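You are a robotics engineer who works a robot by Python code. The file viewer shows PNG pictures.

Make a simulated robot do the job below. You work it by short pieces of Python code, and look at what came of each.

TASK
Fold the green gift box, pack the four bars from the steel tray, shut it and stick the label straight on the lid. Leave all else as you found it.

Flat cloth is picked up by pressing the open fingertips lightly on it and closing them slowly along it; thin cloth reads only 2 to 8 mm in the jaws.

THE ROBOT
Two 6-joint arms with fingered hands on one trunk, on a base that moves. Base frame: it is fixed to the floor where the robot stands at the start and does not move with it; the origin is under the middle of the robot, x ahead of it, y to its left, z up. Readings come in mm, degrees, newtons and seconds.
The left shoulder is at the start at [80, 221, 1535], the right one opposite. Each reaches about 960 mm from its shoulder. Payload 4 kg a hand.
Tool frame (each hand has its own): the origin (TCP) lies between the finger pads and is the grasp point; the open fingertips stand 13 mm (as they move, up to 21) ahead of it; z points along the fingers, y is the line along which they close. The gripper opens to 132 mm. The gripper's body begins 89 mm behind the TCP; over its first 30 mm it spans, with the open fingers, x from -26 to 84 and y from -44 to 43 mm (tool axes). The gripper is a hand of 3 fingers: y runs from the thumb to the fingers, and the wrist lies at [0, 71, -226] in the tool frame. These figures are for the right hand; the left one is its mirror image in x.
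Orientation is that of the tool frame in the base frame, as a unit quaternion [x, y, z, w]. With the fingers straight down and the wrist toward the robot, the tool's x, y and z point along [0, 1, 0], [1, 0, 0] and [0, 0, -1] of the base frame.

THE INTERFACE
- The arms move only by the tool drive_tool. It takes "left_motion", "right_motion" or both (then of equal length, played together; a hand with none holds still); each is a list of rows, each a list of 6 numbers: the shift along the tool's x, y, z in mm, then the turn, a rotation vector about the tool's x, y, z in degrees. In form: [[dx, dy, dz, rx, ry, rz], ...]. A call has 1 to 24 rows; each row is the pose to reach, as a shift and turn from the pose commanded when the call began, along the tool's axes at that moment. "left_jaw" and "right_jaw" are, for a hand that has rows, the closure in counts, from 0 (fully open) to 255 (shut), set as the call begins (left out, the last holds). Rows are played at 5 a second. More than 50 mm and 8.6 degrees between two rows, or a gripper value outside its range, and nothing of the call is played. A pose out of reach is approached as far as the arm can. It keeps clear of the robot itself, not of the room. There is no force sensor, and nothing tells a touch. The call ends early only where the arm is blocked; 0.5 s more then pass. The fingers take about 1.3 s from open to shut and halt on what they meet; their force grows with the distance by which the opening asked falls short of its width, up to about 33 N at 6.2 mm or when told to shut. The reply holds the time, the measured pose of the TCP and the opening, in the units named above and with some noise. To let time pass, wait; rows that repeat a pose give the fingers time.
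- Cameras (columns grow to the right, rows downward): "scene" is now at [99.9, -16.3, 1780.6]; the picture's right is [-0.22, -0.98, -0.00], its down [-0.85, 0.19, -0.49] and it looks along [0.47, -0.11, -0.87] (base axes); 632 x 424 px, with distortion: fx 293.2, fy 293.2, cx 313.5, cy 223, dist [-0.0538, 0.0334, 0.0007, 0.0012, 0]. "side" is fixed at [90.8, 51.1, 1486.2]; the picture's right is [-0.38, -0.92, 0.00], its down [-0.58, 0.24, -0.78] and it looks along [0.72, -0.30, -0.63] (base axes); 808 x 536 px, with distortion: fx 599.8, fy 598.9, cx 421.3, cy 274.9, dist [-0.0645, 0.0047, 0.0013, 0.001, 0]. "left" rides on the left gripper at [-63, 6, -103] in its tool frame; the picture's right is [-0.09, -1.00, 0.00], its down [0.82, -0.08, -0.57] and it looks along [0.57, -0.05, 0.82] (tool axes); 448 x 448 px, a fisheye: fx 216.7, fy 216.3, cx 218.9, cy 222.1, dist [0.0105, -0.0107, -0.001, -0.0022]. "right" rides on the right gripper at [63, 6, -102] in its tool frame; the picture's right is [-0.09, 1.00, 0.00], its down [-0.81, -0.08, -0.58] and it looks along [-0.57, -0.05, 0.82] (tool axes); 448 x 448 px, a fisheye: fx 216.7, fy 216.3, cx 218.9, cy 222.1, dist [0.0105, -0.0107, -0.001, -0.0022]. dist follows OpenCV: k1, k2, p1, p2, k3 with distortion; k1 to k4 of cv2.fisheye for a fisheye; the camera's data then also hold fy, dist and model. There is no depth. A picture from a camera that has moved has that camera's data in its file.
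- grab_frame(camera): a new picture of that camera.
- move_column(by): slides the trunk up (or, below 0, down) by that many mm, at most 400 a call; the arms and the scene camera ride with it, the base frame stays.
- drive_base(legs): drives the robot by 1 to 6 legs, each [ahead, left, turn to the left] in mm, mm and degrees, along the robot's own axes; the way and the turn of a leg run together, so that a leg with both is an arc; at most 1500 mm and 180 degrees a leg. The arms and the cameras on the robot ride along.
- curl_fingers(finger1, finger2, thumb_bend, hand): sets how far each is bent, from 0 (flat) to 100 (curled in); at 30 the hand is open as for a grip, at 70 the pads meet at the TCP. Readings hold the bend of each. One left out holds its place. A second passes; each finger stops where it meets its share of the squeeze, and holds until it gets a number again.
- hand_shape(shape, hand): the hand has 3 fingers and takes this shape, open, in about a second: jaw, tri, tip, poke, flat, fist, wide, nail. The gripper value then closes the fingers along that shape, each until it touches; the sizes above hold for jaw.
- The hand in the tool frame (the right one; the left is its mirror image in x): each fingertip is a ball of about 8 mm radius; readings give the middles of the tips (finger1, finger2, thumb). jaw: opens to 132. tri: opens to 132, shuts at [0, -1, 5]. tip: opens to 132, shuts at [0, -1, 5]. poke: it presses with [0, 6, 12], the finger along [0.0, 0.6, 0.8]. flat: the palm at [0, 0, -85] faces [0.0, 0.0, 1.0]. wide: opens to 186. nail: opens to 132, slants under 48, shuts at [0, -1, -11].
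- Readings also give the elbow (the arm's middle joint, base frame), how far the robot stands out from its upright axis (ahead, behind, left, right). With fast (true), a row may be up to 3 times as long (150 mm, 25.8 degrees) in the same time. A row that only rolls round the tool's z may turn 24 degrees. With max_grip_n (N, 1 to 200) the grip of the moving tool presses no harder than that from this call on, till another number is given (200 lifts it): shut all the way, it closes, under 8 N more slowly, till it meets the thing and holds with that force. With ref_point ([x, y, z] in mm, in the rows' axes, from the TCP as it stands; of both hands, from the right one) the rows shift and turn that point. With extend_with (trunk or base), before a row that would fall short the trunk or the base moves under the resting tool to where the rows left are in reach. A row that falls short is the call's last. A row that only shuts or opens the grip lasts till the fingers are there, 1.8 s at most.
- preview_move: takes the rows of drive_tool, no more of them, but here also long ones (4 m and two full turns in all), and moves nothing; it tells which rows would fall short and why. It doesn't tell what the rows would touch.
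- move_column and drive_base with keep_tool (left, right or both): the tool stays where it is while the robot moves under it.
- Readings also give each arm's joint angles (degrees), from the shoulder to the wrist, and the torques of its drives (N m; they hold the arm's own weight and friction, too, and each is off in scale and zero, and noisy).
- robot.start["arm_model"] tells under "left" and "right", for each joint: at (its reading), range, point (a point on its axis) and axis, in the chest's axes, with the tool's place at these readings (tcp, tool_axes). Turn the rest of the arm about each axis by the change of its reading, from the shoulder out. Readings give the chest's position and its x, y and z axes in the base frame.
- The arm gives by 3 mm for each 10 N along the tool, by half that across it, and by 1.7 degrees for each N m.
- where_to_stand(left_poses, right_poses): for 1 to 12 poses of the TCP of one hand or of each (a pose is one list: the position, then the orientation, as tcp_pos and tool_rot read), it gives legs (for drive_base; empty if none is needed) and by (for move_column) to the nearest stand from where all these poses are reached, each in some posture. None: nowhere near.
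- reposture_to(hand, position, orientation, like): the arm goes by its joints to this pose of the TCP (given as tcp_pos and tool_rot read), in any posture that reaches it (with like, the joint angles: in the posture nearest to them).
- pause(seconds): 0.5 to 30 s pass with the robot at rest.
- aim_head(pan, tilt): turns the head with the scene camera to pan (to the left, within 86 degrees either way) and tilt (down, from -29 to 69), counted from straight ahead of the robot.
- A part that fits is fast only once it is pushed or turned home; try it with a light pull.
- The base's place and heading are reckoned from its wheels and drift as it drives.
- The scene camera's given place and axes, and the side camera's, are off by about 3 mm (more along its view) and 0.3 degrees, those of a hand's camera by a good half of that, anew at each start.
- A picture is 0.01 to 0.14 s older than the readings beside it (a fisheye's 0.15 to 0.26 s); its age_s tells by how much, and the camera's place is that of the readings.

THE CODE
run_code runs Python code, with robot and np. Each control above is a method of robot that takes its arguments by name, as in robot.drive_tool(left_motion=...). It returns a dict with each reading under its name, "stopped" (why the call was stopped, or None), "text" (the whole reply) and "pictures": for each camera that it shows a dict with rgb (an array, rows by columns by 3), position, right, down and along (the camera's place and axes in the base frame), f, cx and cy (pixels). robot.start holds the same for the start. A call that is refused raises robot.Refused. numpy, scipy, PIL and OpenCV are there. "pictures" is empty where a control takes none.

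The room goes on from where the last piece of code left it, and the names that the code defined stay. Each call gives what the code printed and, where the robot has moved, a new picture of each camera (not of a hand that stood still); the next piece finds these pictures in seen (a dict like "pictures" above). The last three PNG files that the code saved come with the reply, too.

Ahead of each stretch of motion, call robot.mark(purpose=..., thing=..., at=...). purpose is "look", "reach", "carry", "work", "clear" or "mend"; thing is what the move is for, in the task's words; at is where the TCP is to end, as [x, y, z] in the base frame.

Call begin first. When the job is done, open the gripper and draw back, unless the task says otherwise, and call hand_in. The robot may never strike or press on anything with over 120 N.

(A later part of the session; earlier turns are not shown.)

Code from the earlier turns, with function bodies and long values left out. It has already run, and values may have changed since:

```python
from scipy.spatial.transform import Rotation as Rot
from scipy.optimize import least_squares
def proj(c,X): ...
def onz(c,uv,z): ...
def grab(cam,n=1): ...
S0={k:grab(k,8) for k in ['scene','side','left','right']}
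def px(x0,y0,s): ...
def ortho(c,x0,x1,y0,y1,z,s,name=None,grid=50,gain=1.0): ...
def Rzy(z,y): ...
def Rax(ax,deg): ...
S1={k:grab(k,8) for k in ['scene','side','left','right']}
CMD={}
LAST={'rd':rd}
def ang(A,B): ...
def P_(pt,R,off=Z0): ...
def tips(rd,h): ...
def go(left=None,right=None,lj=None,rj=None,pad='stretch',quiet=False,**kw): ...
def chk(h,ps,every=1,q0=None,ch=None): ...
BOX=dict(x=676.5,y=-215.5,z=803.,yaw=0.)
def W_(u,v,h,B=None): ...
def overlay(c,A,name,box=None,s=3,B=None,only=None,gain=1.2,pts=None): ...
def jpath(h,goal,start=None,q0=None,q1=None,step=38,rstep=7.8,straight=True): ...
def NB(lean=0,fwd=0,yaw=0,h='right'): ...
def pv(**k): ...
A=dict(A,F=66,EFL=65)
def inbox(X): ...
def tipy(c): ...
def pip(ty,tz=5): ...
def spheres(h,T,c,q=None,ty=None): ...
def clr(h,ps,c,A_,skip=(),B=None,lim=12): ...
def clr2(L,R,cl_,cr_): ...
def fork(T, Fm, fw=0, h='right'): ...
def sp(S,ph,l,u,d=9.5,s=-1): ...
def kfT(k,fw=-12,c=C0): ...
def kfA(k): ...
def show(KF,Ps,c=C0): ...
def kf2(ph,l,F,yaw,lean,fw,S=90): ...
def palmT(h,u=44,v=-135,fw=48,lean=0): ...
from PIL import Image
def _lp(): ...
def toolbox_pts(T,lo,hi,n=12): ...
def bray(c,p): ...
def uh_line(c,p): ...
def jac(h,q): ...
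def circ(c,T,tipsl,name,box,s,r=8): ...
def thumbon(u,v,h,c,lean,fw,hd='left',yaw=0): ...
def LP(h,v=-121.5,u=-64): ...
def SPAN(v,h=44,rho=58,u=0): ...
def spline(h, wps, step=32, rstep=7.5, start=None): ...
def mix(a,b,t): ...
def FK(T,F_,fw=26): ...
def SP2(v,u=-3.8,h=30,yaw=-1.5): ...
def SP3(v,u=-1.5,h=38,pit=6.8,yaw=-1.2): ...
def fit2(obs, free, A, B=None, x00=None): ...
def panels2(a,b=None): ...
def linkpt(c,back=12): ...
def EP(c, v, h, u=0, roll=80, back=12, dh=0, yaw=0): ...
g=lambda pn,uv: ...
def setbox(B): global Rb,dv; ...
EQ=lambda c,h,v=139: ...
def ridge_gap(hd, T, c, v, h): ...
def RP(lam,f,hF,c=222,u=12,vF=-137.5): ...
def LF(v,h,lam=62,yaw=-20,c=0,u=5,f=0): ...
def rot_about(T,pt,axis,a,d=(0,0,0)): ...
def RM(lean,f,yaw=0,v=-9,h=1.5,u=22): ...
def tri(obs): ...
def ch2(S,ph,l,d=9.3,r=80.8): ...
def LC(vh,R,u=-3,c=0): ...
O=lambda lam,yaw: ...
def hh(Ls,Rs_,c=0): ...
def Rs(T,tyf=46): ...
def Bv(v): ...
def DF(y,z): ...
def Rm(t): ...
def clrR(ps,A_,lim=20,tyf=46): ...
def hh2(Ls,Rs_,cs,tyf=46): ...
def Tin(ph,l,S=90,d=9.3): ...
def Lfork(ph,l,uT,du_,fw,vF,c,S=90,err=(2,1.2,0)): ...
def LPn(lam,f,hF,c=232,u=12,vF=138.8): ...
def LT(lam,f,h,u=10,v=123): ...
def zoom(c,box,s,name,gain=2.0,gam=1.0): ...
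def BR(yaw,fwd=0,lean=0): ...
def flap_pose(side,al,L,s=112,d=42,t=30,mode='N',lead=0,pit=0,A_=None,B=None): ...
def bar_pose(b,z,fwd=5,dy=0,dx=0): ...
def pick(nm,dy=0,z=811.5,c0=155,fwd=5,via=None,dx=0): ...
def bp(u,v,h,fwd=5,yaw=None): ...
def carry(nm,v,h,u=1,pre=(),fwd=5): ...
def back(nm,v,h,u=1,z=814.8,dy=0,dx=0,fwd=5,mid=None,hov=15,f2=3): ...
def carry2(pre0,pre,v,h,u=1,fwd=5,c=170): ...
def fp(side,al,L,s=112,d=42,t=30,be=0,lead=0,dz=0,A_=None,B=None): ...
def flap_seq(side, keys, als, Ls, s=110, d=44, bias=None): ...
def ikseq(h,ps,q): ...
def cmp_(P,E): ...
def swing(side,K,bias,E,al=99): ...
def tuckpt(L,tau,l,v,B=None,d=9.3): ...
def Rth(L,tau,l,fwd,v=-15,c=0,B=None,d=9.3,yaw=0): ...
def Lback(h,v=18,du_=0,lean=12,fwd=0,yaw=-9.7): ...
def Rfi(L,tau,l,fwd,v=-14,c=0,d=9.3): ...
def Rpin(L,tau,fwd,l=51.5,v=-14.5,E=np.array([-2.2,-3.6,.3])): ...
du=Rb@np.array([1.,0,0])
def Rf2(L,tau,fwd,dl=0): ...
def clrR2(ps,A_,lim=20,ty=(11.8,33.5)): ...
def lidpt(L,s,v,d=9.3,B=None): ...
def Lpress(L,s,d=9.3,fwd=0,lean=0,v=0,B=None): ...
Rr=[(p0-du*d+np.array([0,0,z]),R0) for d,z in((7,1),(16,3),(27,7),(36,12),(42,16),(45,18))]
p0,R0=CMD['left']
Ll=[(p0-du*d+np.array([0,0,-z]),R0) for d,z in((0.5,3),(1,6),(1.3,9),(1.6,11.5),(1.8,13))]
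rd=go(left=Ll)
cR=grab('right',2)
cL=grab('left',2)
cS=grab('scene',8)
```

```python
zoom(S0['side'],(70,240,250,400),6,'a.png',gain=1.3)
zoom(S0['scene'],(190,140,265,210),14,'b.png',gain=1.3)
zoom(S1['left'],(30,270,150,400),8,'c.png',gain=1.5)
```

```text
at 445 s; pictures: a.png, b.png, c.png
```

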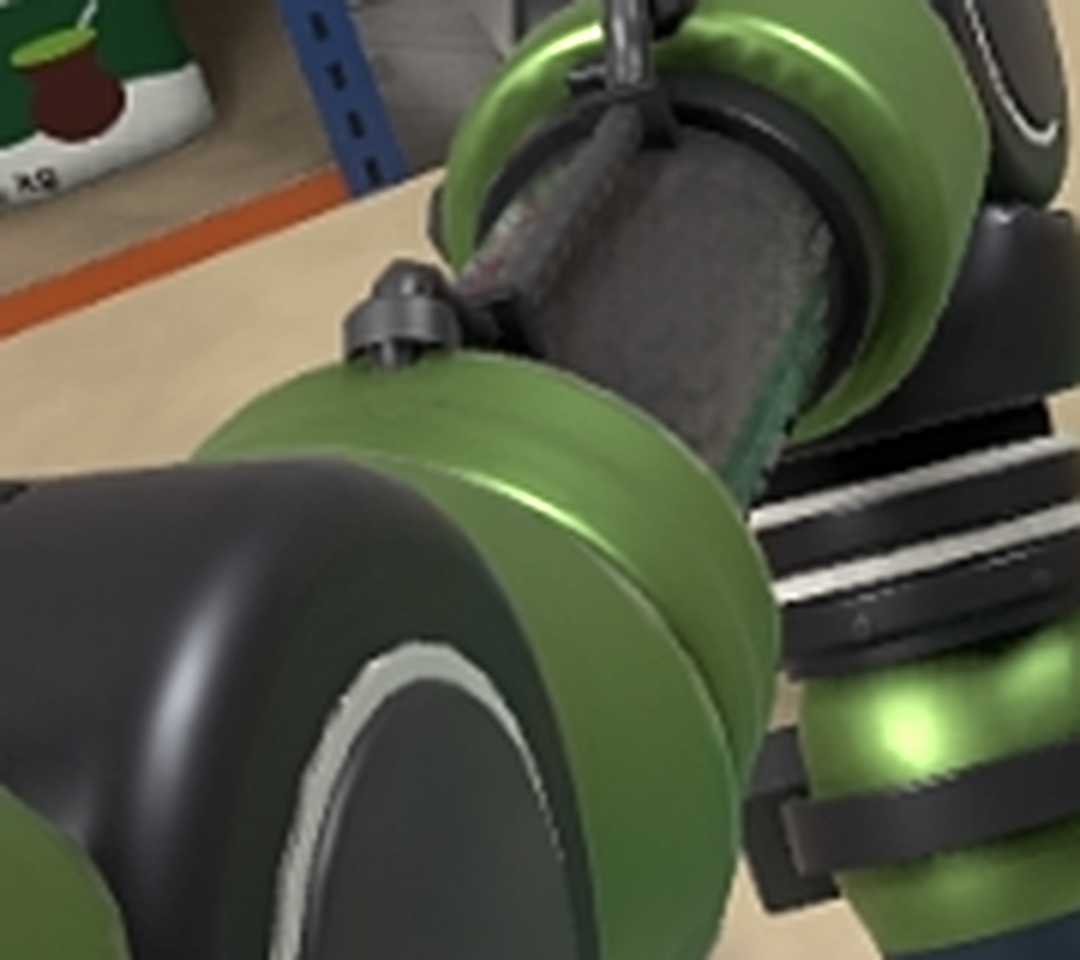

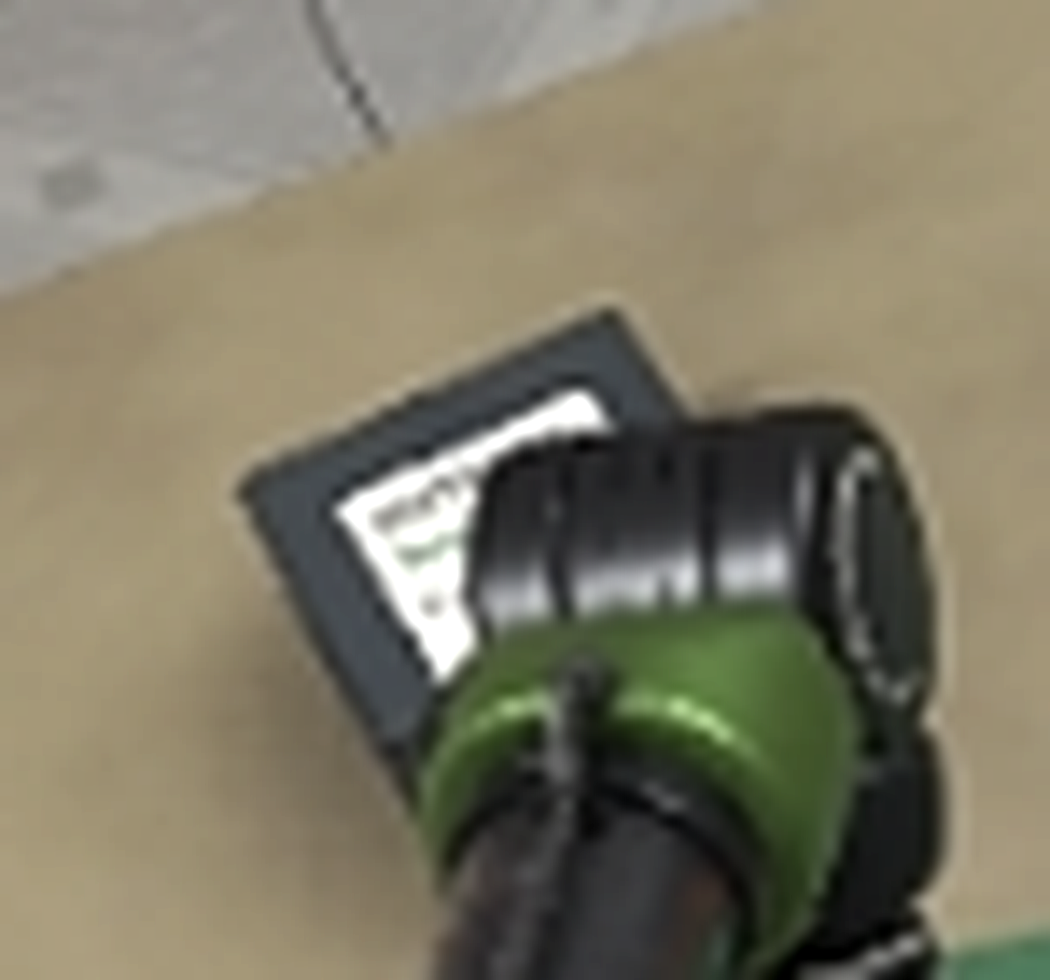

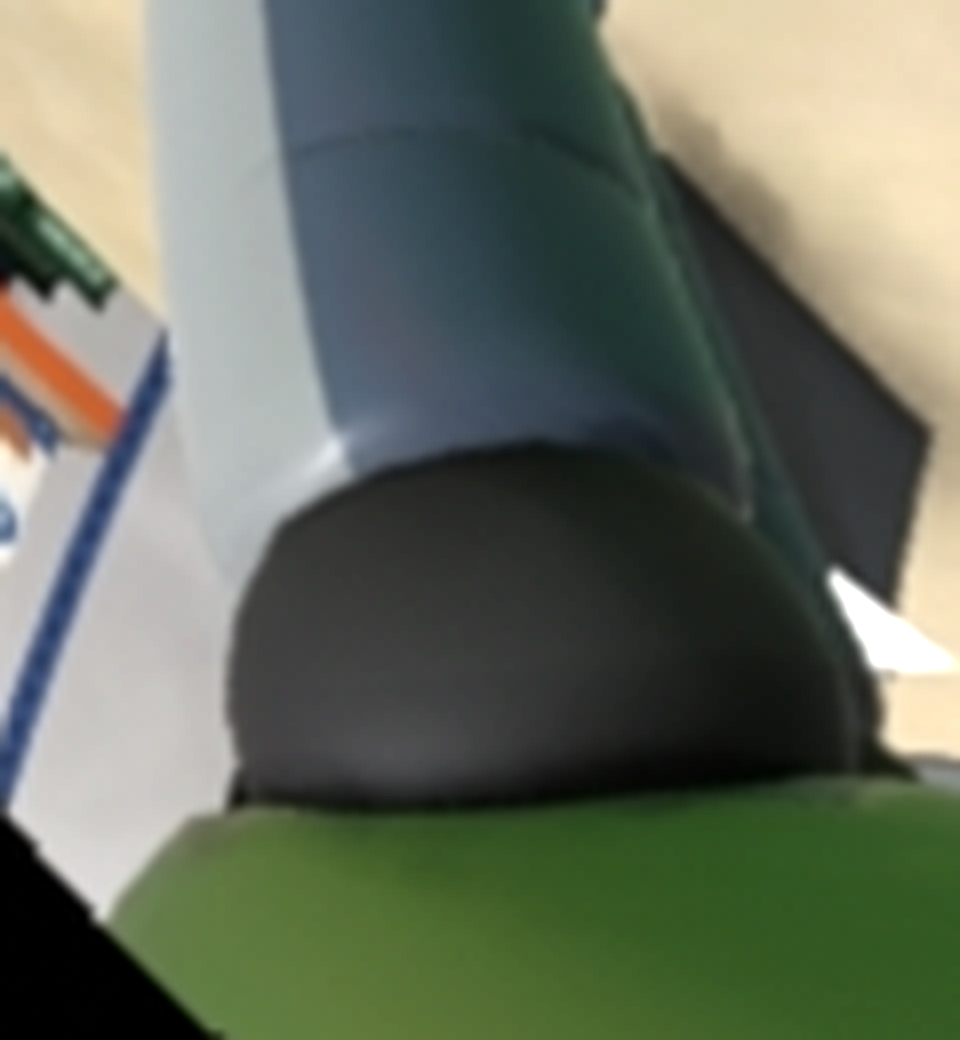

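```python
q=px(125,170,14)
top={'fl':q(163,387),'fr':q(620,163),'nr':q(780,462),'nl':q(293,690)}; bot={'nl':q(437,843),'nr':q(883,615)}
sg={'fl':(1,1),'fr':(1,-1),'nr':(-1,-1),'nl':(-1,1)}
def DP(x,k,z): return np.array([x[0],x[1],0])+Rax([0,0,1],x[2])@[sg[k][0]*x[3]/2,sg[k][1]*x[4]/2,z]
def f(x):
    r=[]
    for k,v in top.items(): r+=list(proj(cS,DP(x,k,801+x[5])[None])[0]-v)
    for k,v in bot.items(): r+=list(proj(cS,DP(x,k,801)[None])[0]-v)
    return r
s=least_squares(f,[910,170,0,100,120,70]); print(s.x,np.abs(s.fun).max()); xd=s.x
lab={'fl':q(270,411),'fr':q(573,267),'nr':q(741,603),'nl':q(427,760)}
for z in (xd[5],xd[5]+10):
    Pl={k:onz(cS,v,801+z) for k,v in lab.items()}; print(Pl)
    g=lambda a,b:np.linalg.norm(np.ravel(Pl[a])-np.ravel(Pl[b])); print(g('fl','fr'),g('nl','nr'),g('fl','nl'),g('fr','nr'))
print({k:DP(xd,k,801+xd[5]) for k in sg})
q1=px(30,270,8); print(tri([(cS,lab['nr']),(S1['left'],q1(965,670))]), tri([(cS,bot['nr']),(S1['left'],q1(932,428))]))
q0=px(190,140,14); print(tri([(cS,lab['fl']),(S0['scene'],q0(333,508))]),tri([(cS,lab['fr']),(S0['scene'],q0(588,388))]))
```

```text
[875.7 159.1  20.5 105.6 118.5  71.9] 0.4708449217018824
{'fl': array([889.9, 206.2, 872.9]), 'fr': array([916.6, 134.1, 872.9]), 'nr': array([807.4,  92.9, 872.9]), 'nl': array([780.9, 164.8, 872.9])}
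76.94354575581379 76.59104209063395 116.6138305796709 116.75203163707927
{'fl': array([881.7, 200.9, 882.9]), 'fr': array([908.1, 129.6, 882.9]), 'nr': array([800.2,  89. , 882.9]), 'nl': array([774.1, 159.9, 882.9])}
75.99718728946085 75.64901920336958 115.17955191758361 115.31605318666688
{'fl': array([904.5, 233.1, 872.9]), 'fr': array([945.9, 122.1, 872.9]), 'nr': array([847. ,  85.2, 872.9]), 'nl': array([805.5, 196.1, 872.9])}
[769.3  75.8 910.2] [779.3  55.3 876.8]
[898.8 212.4 860.7] [920.2 136.2 867.3]
at 445 s; pictures: none, as the robot has not moved
```

```python
p0,R0=CMD['left']; Zv=np.array([0,0,1.])
Ll=[(p0+Zv*z,R0) for z in(-2.5,-3,-3)]
rd=go(left=Ll); print(inbox(tips(rd,'left')[1]))
cR0=grab('right',2)
Ll=[(p0+Zv*z,R0) for z in(0,4,10,20,32)]
robot.mark(purpose='clear',thing='lid of the green gift box',at=[float(x) for x in Ll[-1][0]])
rd=go(left=Ll)
cR=grab('right',2); cL=grab('left',2); cS=grab('scene',2)
overlay(cR0,None,'r0.png',box=(120,0,360,300),s=3,only=['L','F'],gain=1.7)
overlay(cR,None,'r.png',box=(120,0,360,300),s=3,only=['L','F'],gain=1.7)
Image.fromarray(np.hstack([np.array(Image.open('r0.png')),np.array(Image.open('r.png'))])).save('r.png')
overlay(cL,A,'l.png',s=2,only=['L','F','B'],gain=1.5)
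overlay(cS,None,'s.png',box=(230,180,370,300),s=8,only=['L','T','F'],gain=1.5)
print([inbox(t) for t in tips(rd,'left')])
```

```text
t 446.0 stopped None chest [129.8, -215.2, 1440.8]
left tcp [ 623.1 -267.2  893.2] err [2.  0.1 5.2] aerr [ 0.2 -0.3  0.2] w 54.2 q [-25.8, 12.8, 0.0, 89.6, 36.0, -85.2, 115.3]
   tips [[637.3, -231.8, 887.8], [612.3, -231.4, 888.6], [621.5, -303.3, 889.4]] local [[-12.3, 36.1, 5.6], [12.7, 35.2, 4.7], [-0.3, -36.1, 3.7]] tq [0.6, 6.94, -0.57, 3.68, 0.17, 0.05, 0.19]
right tcp [ 512.9 -292.1  912.5] err [-1.3 -3.  -0.9] aerr [ 0.2  0.2 -0.2] w 33.1 q [-35.6, -24.1, 0.0, 125.9, -4.1, -93.8, 28.5]
   tips [[522.5, -279.2, 917.4], [525.4, -303.2, 917.5], [491.9, -294.2, 883.1]] local [[11.8, 10.9, 5.1], [-12.4, 11.2, 5.1], [0.1, -36.0, 3.5]] tq [-0.77, 2.36, -0.54, 5.99, -0.11, 0.29, -0.07]
[[-23.   34.7  86.6]]
t 447.5 stopped None chest [131.0, -215.3, 1439.7]
left tcp [ 623.5 -265.2  922.7] err [ 2.4  2.1 -0.3] aerr [-0.1  0.1 -0. ] w 54.6 q [-25.5, 13.2, 0.0, 94.0, 36.3, -89.4, 118.1]
   tips [[636.9, -230.8, 918.2], [612.8, -229.4, 918.0], [621.2, -302.2, 918.4]] local [[-11.5, 35.1, 4.4], [12.7, 35.2, 4.7], [0.2, -37.1, 4.4]] tq [1.59, 11.42, -0.65, 9.91, 0.7, -0.02, 0.27]
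right tcp [ 514.2 -292.   913.1] err [ 0.  -2.9 -0.3] aerr [ 0.4  0.2 -0.1] w 33.1 q [-35.7, -24.2, 0.0, 126.0, -4.1, -93.8, 28.5]
   tips [[523.8, -279.1, 918.0], [526.7, -303.1, 918.1], [493.2, -294.1, 883.7]] local [[11.8, 10.9, 5.1], [-12.4, 11.2, 5.1], [0.1, -36.0, 3.5]] tq [-0.79, 2.53, -0.52, 6.1, -0.13, 0.26, -0.06]
[array([[  1.6,  32.4, 116.2]]), array([[-22.3,  36.6, 116. ]]), array([[-22.2, -36.8, 116.4]])]
at 448 s; pictures: scene, left, side, r.png, l.png, s.png
```

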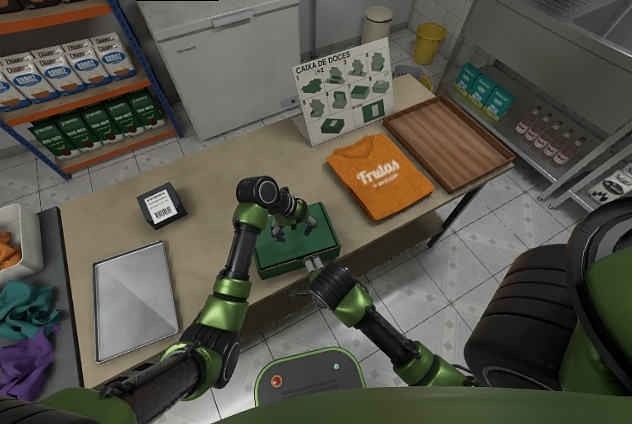

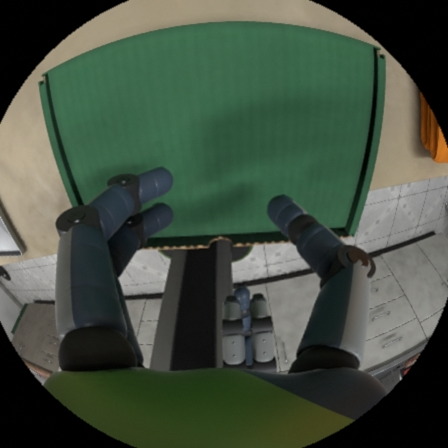

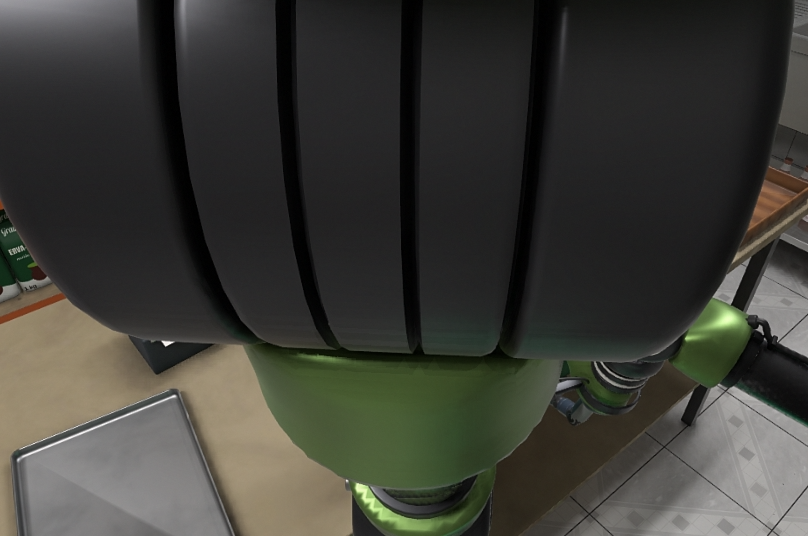

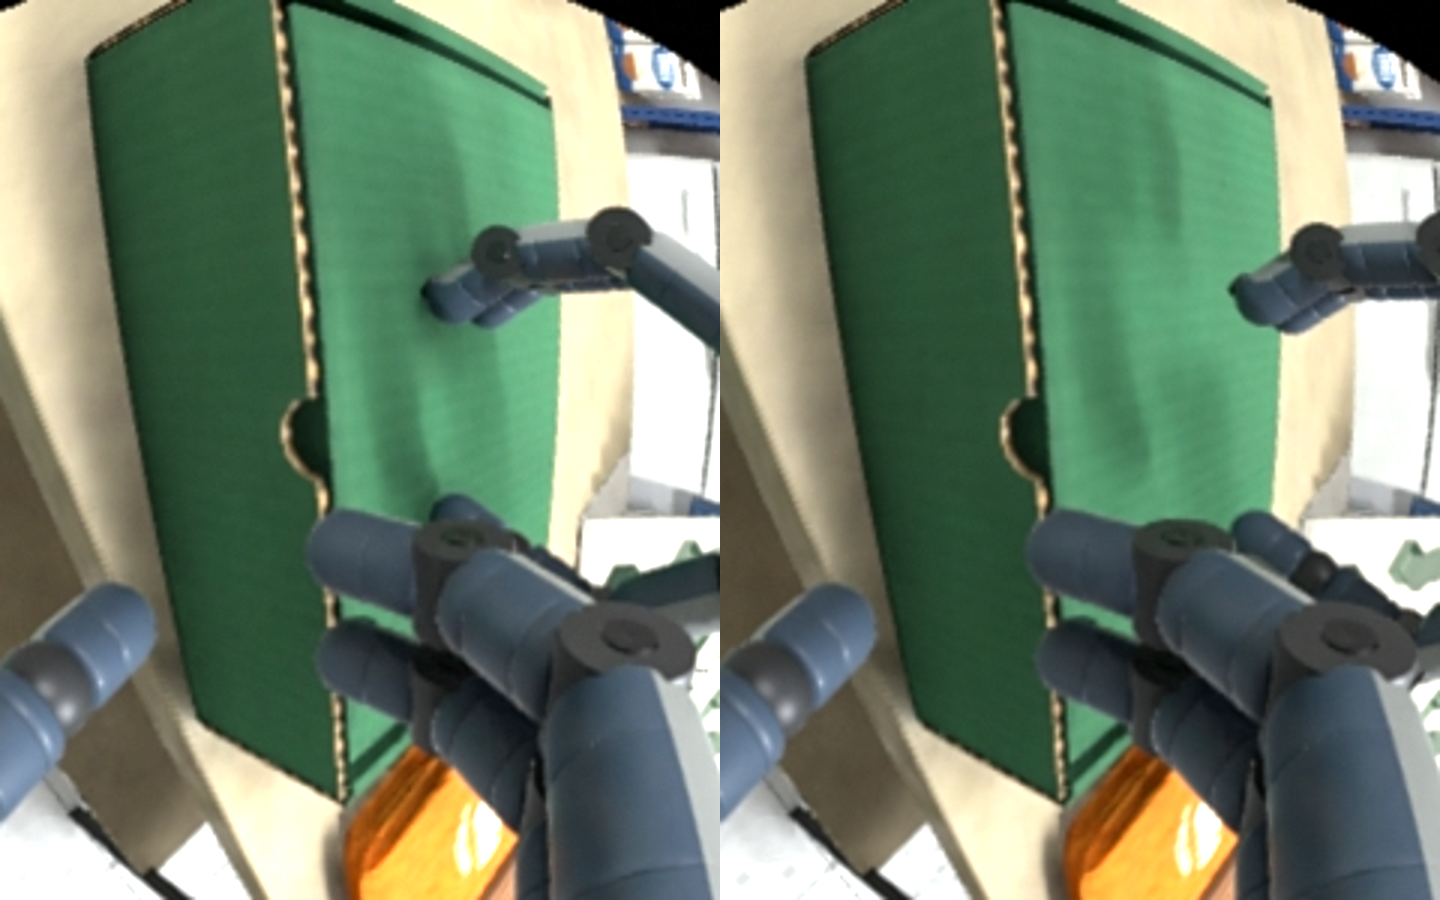

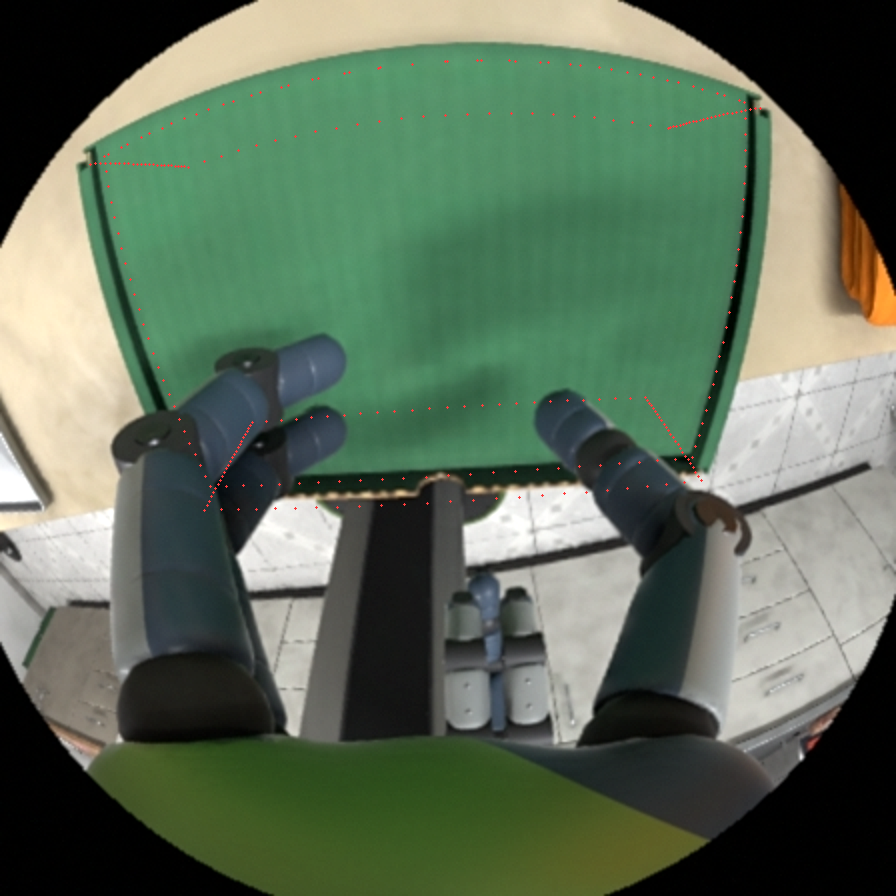

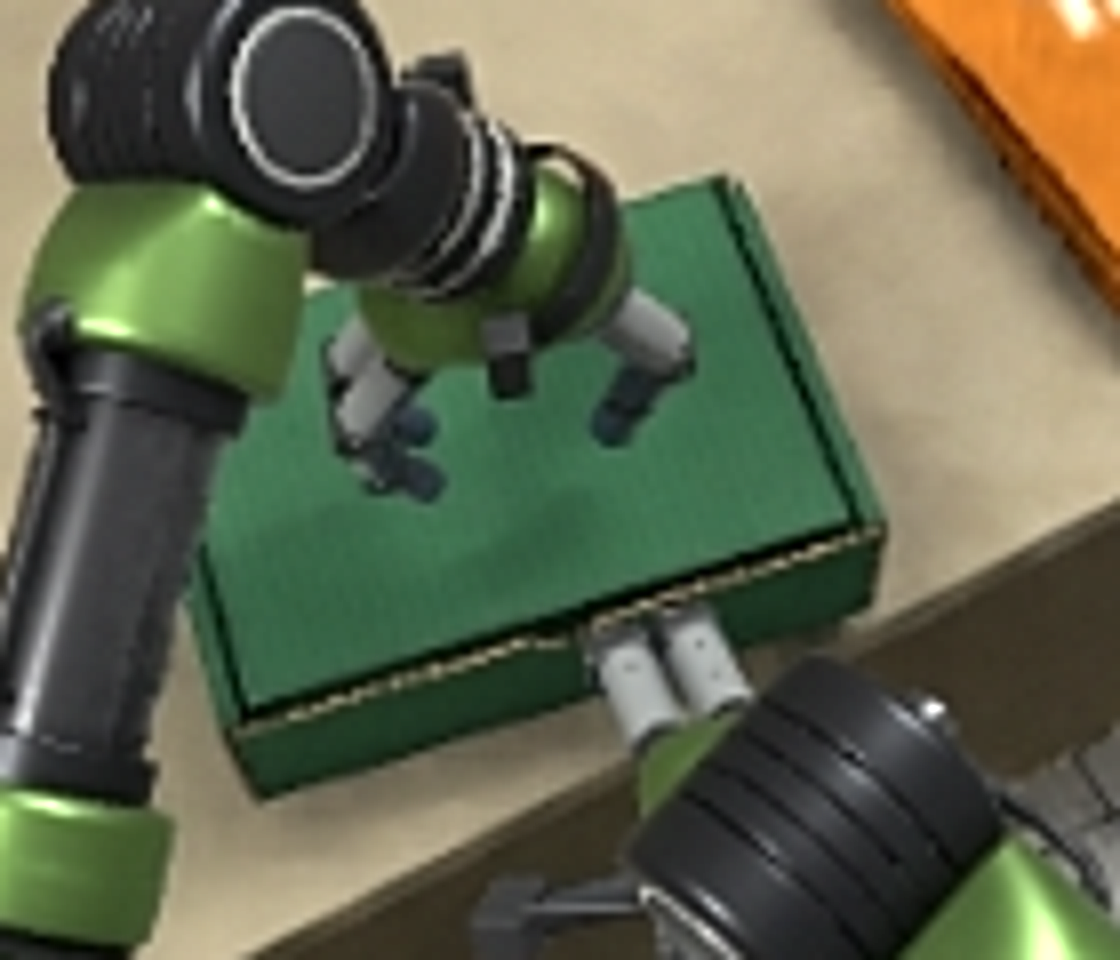

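```python
cL=grab('left',4); cR=grab('right',4); cS=grab('scene',8)
ortho(cL,530,760,-410,-110,881.5,4,'a.png',20,1.5)
zoom(cS,(285,35,400,150),9,'b.png',gain=1.2)
```

```text
at 448 s; pictures: a.png, b.png
```

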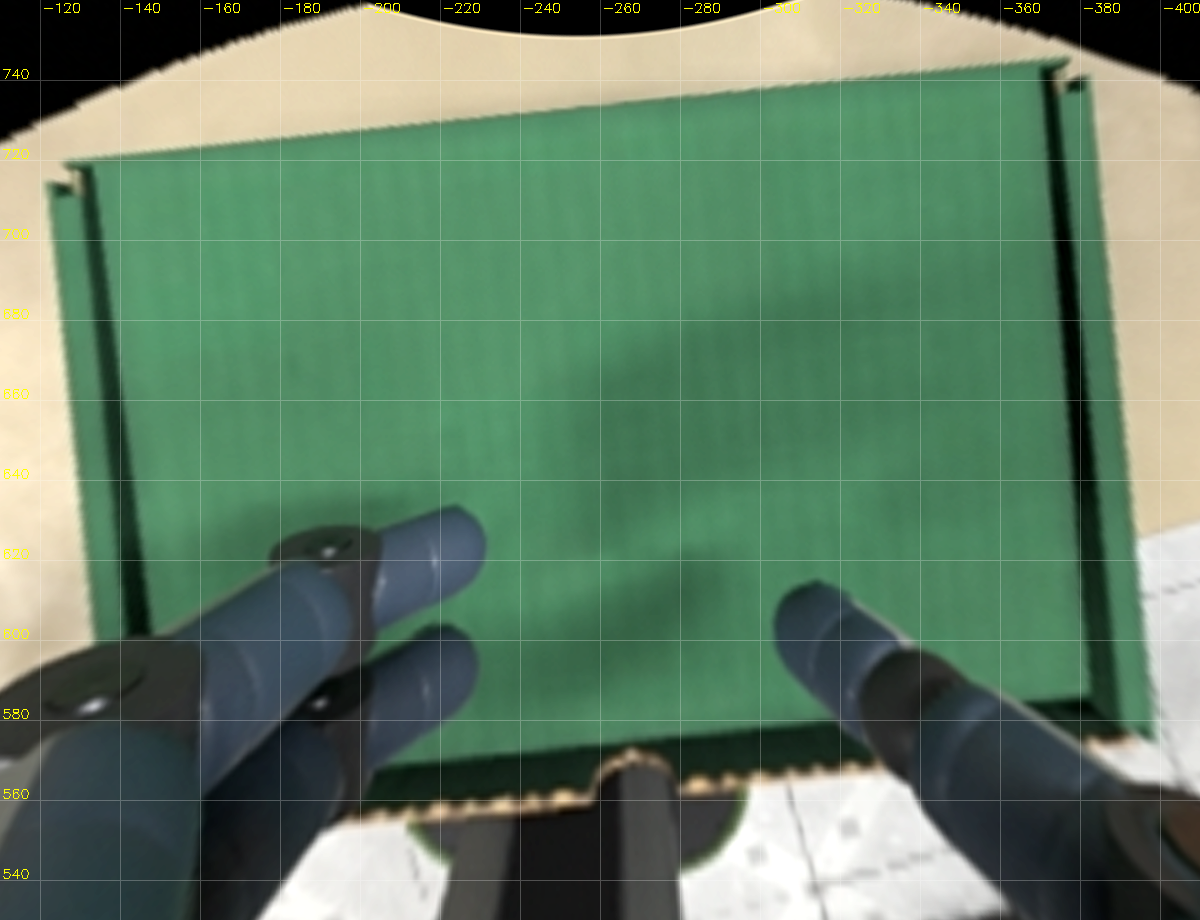

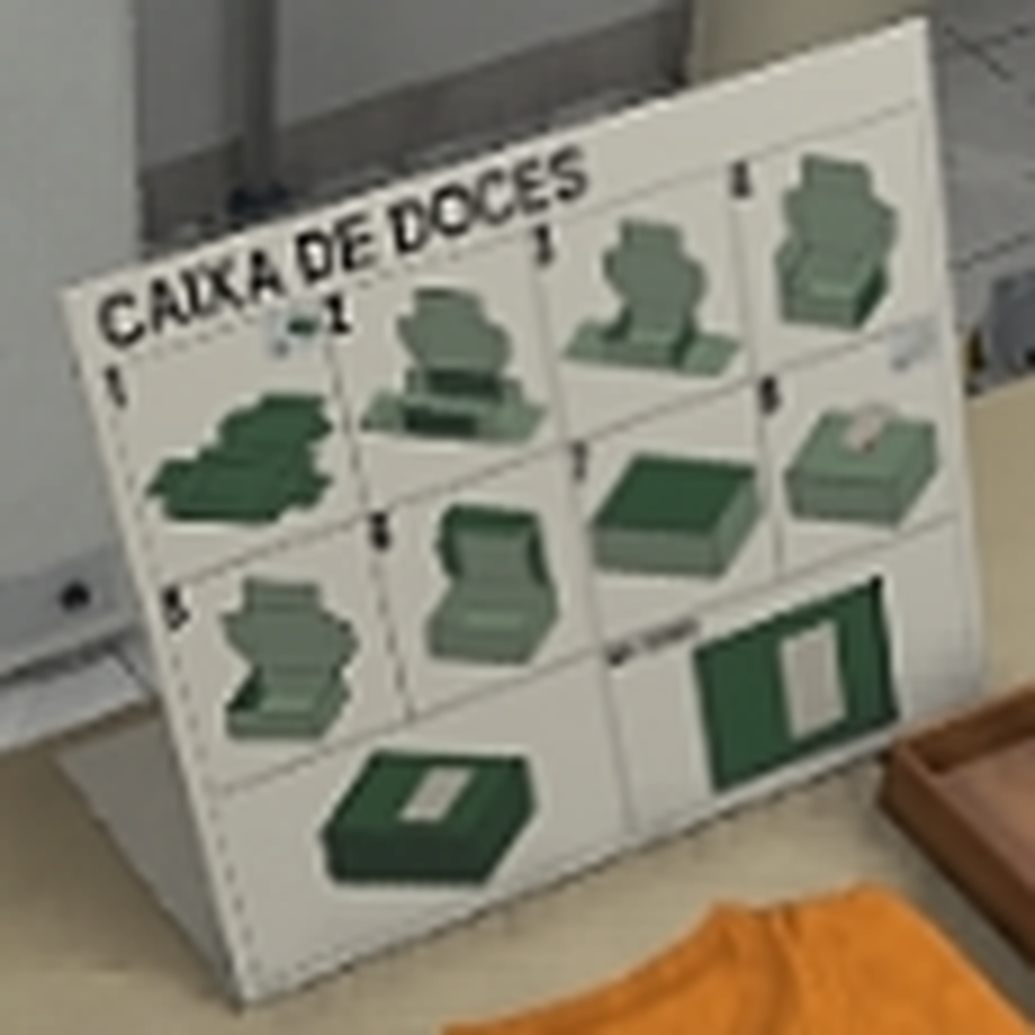

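```python
S,N=spheres('left',(np.zeros(3),np.eye(3)),255)
for s_,n_ in zip(S,N):
    if not n_.startswith('f2'): print(n_,s_)
for c in(180,200,220): print(c,tipy(c),pip(tipy(c)))
ortho(cS,560,1000,-20,320,815,2.5,'a.png',20,1.3)
cD=grab('side',4); zoom(cD,(0,320,280,536),4,'b.png',gain=1.6)
```

```text
f10 [12.  8.  5.  8.]
f11 [12.  16.1 -4.9  8.5]
f12 [ 12.   24.1 -14.7   9. ]
f13 [ 12.   32.2 -24.6   9.5]
f14 [ 12.   40.3 -34.5  12. ]
f15 [ 12.   37.8 -52.7  12. ]
f16 [ 12.   35.4 -70.3  12. ]
f17 [ 12.  33. -88.  14.]
th0 [ 0. -8.  5.  8.]
th1 [  0.  -16.1  -4.9   8.5]
th2 [  0.  -24.1 -14.7   9. ]
th3 [  0.  -32.2 -24.6   9.5]
th4 [  0.  -40.3 -34.5  12. ]
th5 [  0.  -37.8 -52.7  12. ]
th6 [  0.  -35.4 -70.3  12. ]
th7 [  0. -33. -88.  14.]
palm [   0.   17. -108.   27.]
palm [   0.  -17. -108.   27.]
body [   0.   15. -145.   42.]
cam [ -63.    6. -108.   22.]
cam [ -45.    6. -115.   20.]
neck [   0.   45. -185.   42.]
wrist [   0.   71. -226.   50.]
180 27.411764705882355 [ 54.3 -38.4]
200 22.235294117647058 [ 51.  -37.1]
220 17.058823529411768 [ 47.4 -36. ]
at 448 s; pictures: a.png, b.png
```

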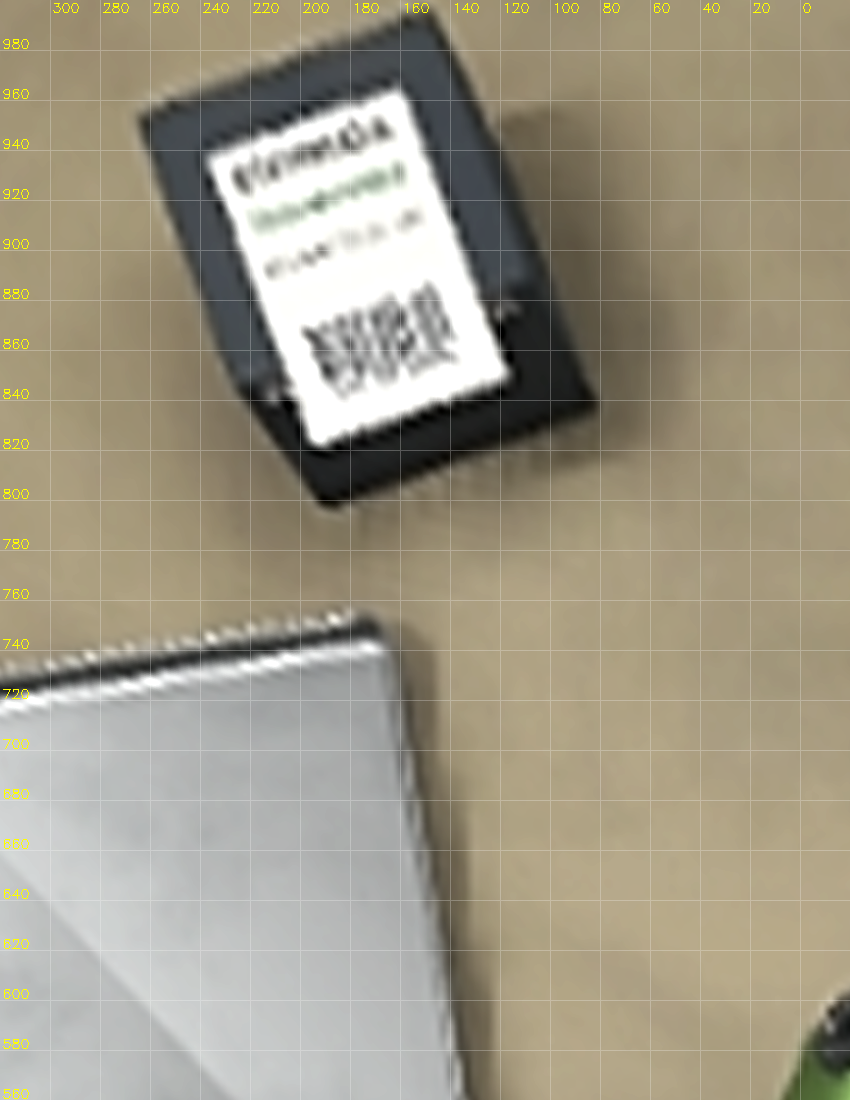

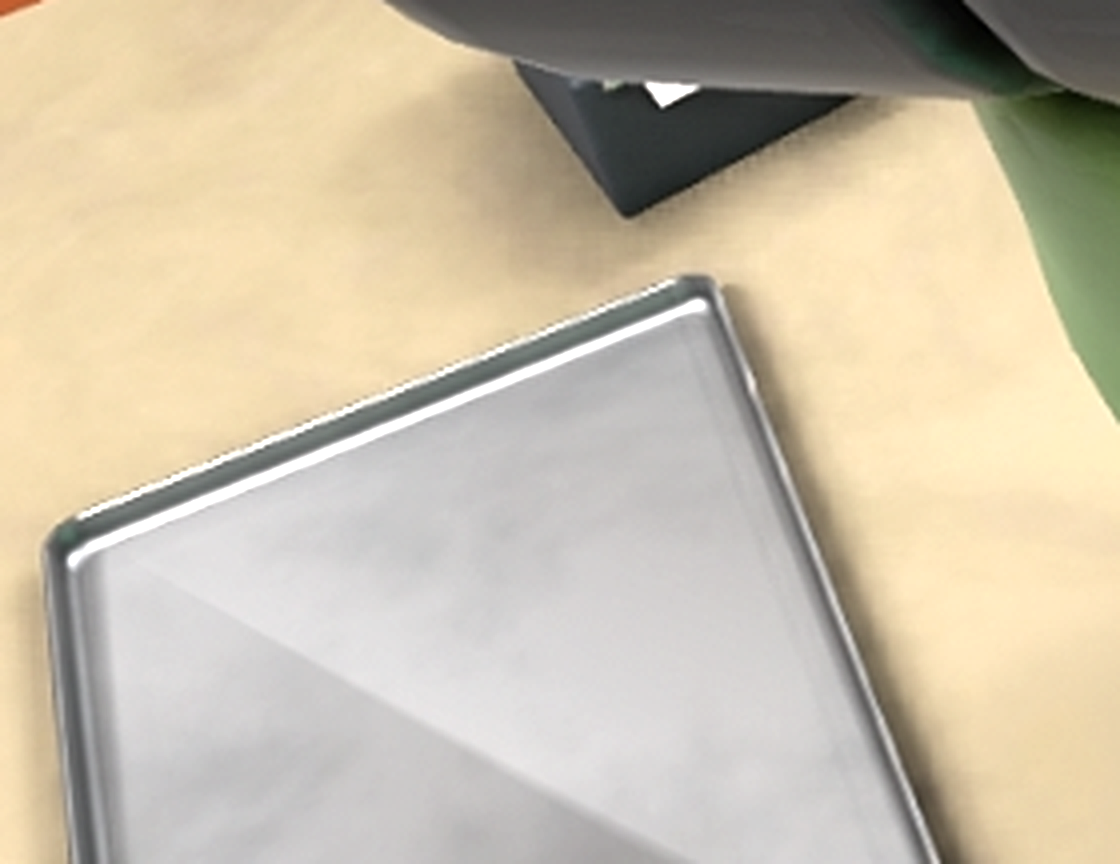

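```python
A.update(B=85,L=96,T=88)
def DY(yaw,fwd,roll=0): return Rax([0,0,1],yaw)@Rax([1,0,0],roll)@Rax([0,1,0],-fwd)@Rzy([0,0,-1],[1,0,0])
LAB={'near':np.array([794.,129,873]),'yaw':20.4}
dl=Rax([0,0,1],LAB['yaw'])@[1,0,0]
G=P_(LAB['near']+dl*10,DY(LAB['yaw'],82),[0,0,5])
look=(G[0]-dl*85+Zv*75,DY(LAB['yaw'],68))
pre=(G[0]-dl*40+Zv*6,DY(LAB['yaw'],80))
ql=np.array(LAST['rd']['left_joint angles']); qr=np.array(LAST['rd']['right_joint angles'])
jp=jpath('left',look); n=len(jp); print(n)
p0=CMD['left'][0]
from scipy.interpolate import PchipInterpolator
tt=np.array([0,.25,.6,1]); PP=PchipInterpolator(tt,np.array([p0,[635,-190,985],[660,-50,995],look[0]]))
nn=n+2
from scipy.spatial.transform import Slerp
Sl=Slerp(np.arange(n+1)/n,Rot.from_matrix([CMD['left'][1]]+[p[1] for p in jp]))
pL=[(PP(t),Sl(np.clip((t-0.06)/0.94,0,1)).as_matrix()) for t in np.arange(1,nn+1)/nn]
al=[CMD['left']]+pL; print(max(np.linalg.norm(a[0]-b[0]) for a,b in zip(al,al[1:])),max(ang(a[1],b[1]) for a,b in zip(al,al[1:])))
q=chk('left',pL); chk('left',[pre,G],q0=q); clr('left',pL,190,A,lim=40)
# placing pose
far=W_(64,-18,79.5); al_=23
Rp=DY(BOX['yaw'],90-al_); Pp=P_(np.ravel(far),Rp,[0,0,5+106]); print(Pp[0]); chk('left',[Pp],q0=q); clr('left',[Pp],255,A,lim=40)
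# right pin / hover
Rpin=NB(0,3,0,'right'); hov=(np.ravel(W_(100,-18,150)),Rpin); qh=chk('right',[hov]); 
jr=jpath('right',hov); print(len(jr))
```

```text
14
28.200201720223127 6.857405894173571
left 16 rows; worst 0.0 qmin [-23.6  -8.    0.   96.9  -7.3 -97.6  15.4] qmax [  5.5  13.7   0.  122.6  36.9 -75.3 118.5] end [  5.5  -5.9   0.  108.1  -7.3 -75.3  15.4]
left 2 rows; worst 0.0 qmin [  6.3  -2.3   0.   76.8 -13.7 -45.4  20.3] qmax [  7.6   3.8   0.   86.  -13.1 -40.2  20.4] end [  7.6   3.8   0.   76.8 -13.7 -40.2  20.3]
left clear {}
[ 603.2 -285.4  924.9]
left 1 rows; worst 0.0 qmin [-55.   -0.3   0.   98.8 -23.6 -85.4  61. ] qmax [-55.   -0.3   0.   98.8 -23.6 -85.4  61. ] end [-55.   -0.3   0.   98.8 -23.6 -85.4  61. ]
left clear {'F': (7.4, 0, 'th4'), 'L': (14.5, 0, 'th4'), 'T': (14.5, 0, 'th4')}
right 1 rows; worst 0.0 qmin [-10.3  26.3   0.   79.4  40.2 -97.5 100.9] qmax [-10.3  26.3   0.   79.4  40.2 -97.5 100.9] end [-10.3  26.3   0.   79.4  40.2 -97.5 100.9]
14
at 448 s; pictures: none, as the robot has not moved
```

```python
def blend(h,pts,ts,goalR,nn,t0=0.,t1=1.,start=None,q0=None):
    st=start or CMD[h]; jp=jpath(h,(pts[-1],goalR),start=st,q0=q0); n=len(jp)
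    PP=PchipInterpolator(np.array(ts),np.array([st[0]]+list(pts))); Sl=Slerp(np.arange(n+1)/n,Rot.from_matrix([st[1]]+[p[1] for p in jp]))
    out=[(PP(np.clip(t,ts[0],ts[-1])),Sl(np.clip((t-t0)/(t1-t0),0,1)).as_matrix()) for t in np.arange(1,nn+1)/nn]
    al=[st]+out; print(h,nn,'step',round(max(np.linalg.norm(a[0]-b[0]) for a,b in zip(al,al[1:])),1),round(max(ang(a[1],b[1]) for a,b in zip(al,al[1:])),1))
    return out
w=lambda *a:np.ravel(W_(*a))
pR=blend('right',[w(-95,-35,152),w(0,-45,172),hov[0]],[0,.3,.63,1],Rpin,16,0.05,1)
chk('right',pR); clr('right',pR,170,A,lim=45); clr2(pL,pR,190,170); pv(left=pL,right=pR)
```

```text
right 16 step 20.8 6.8
right 16 rows; worst 0.0 qmin [ -33.9  -23.2    0.    79.4   -3.5 -111.5   27.7] qmax [-10.3  26.3   0.  128.7  40.2 -95.9 100.9] end [-10.3  26.3   0.   79.4  40.2 -97.5 100.9]
right clear {}
hands (42.9, 5, 'palm', 'cam')
every row is in reach
at 448 s; pictures: scene, side
```

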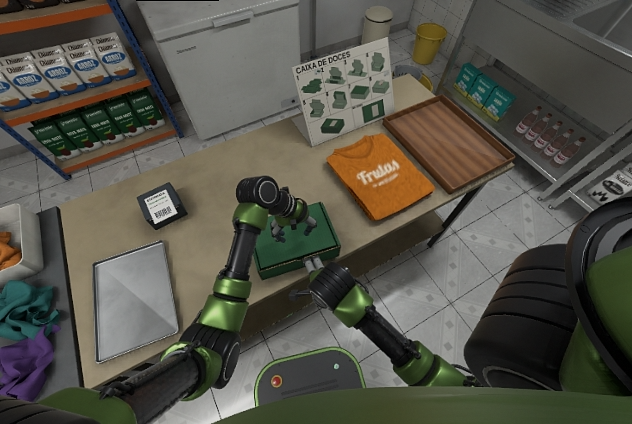

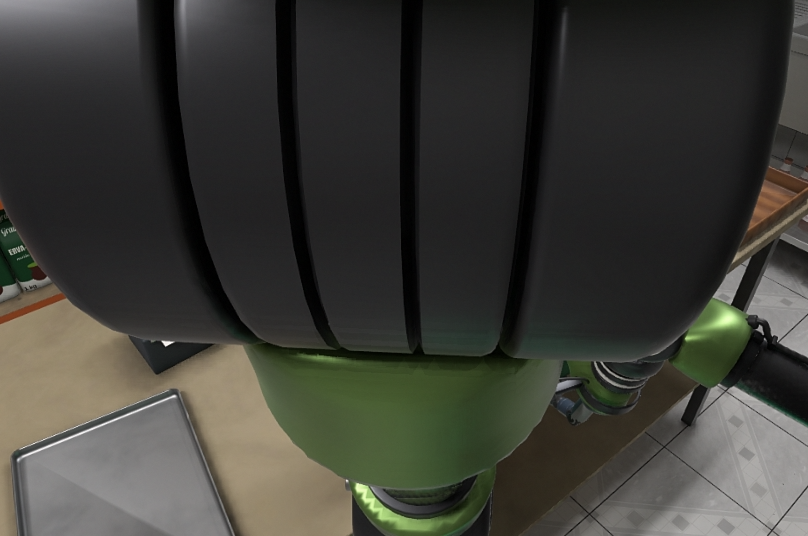

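```python
robot.mark(purpose='reach',thing='label',at=[float(x) for x in G[0]])
rd=go(left=pL,right=pR,lj=190,rj=195)
cL=grab('left',4); cR=grab('right',4); cS=grab('scene',4)
zoom(cL,(0,0,448,448),2,'l.png',gain=1.2); overlay(cR,A,'r.png',s=2,only=['L','F'],gain=1.5)
cL1=cL
```

```text
t 452.0 stopped None chest [132.5, -213.9, 1441.1]
left tcp [721.8 102.9 947.9] err [ 2.7  1.8 -0.8] aerr [ 0.1  0.2 -0.3] w 33.3 q [5.9, -6.2, 0.0, 108.7, -7.0, -75.5, 14.6]
   tips [[740.1, 97.0, 968.6], [730.8, 119.4, 969.1], [715.9, 100.7, 922.6]] local [[-11.8, 24.9, 6.2], [12.4, 24.9, 5.1], [-0.1, -25.8, 3.7]] tq [1.78, 6.59, -0.53, 10.34, 0.11, 0.3, 0.26]
right tcp [ 739.  -273.3  950.6] err [-1.5 -3.5 -1.4] aerr [0.  0.2 0. ] w 32.1 q [-10.1, 25.4, 0.0, 80.9, 40.3, -98.0, 101.2]
   tips [[753.9, -295.3, 946.1], [730.1, -298.0, 944.9], [736.4, -249.0, 947.2]] local [[12.1, 23.6, 5.1], [-11.9, 23.5, 5.1], [0.0, -24.4, 3.4]] tq [-0.02, 18.26, -0.45, 5.91, 0.49, 0.2, -0.14]
at 452 s; pictures: scene, right, left, side, l.png, r.png
```

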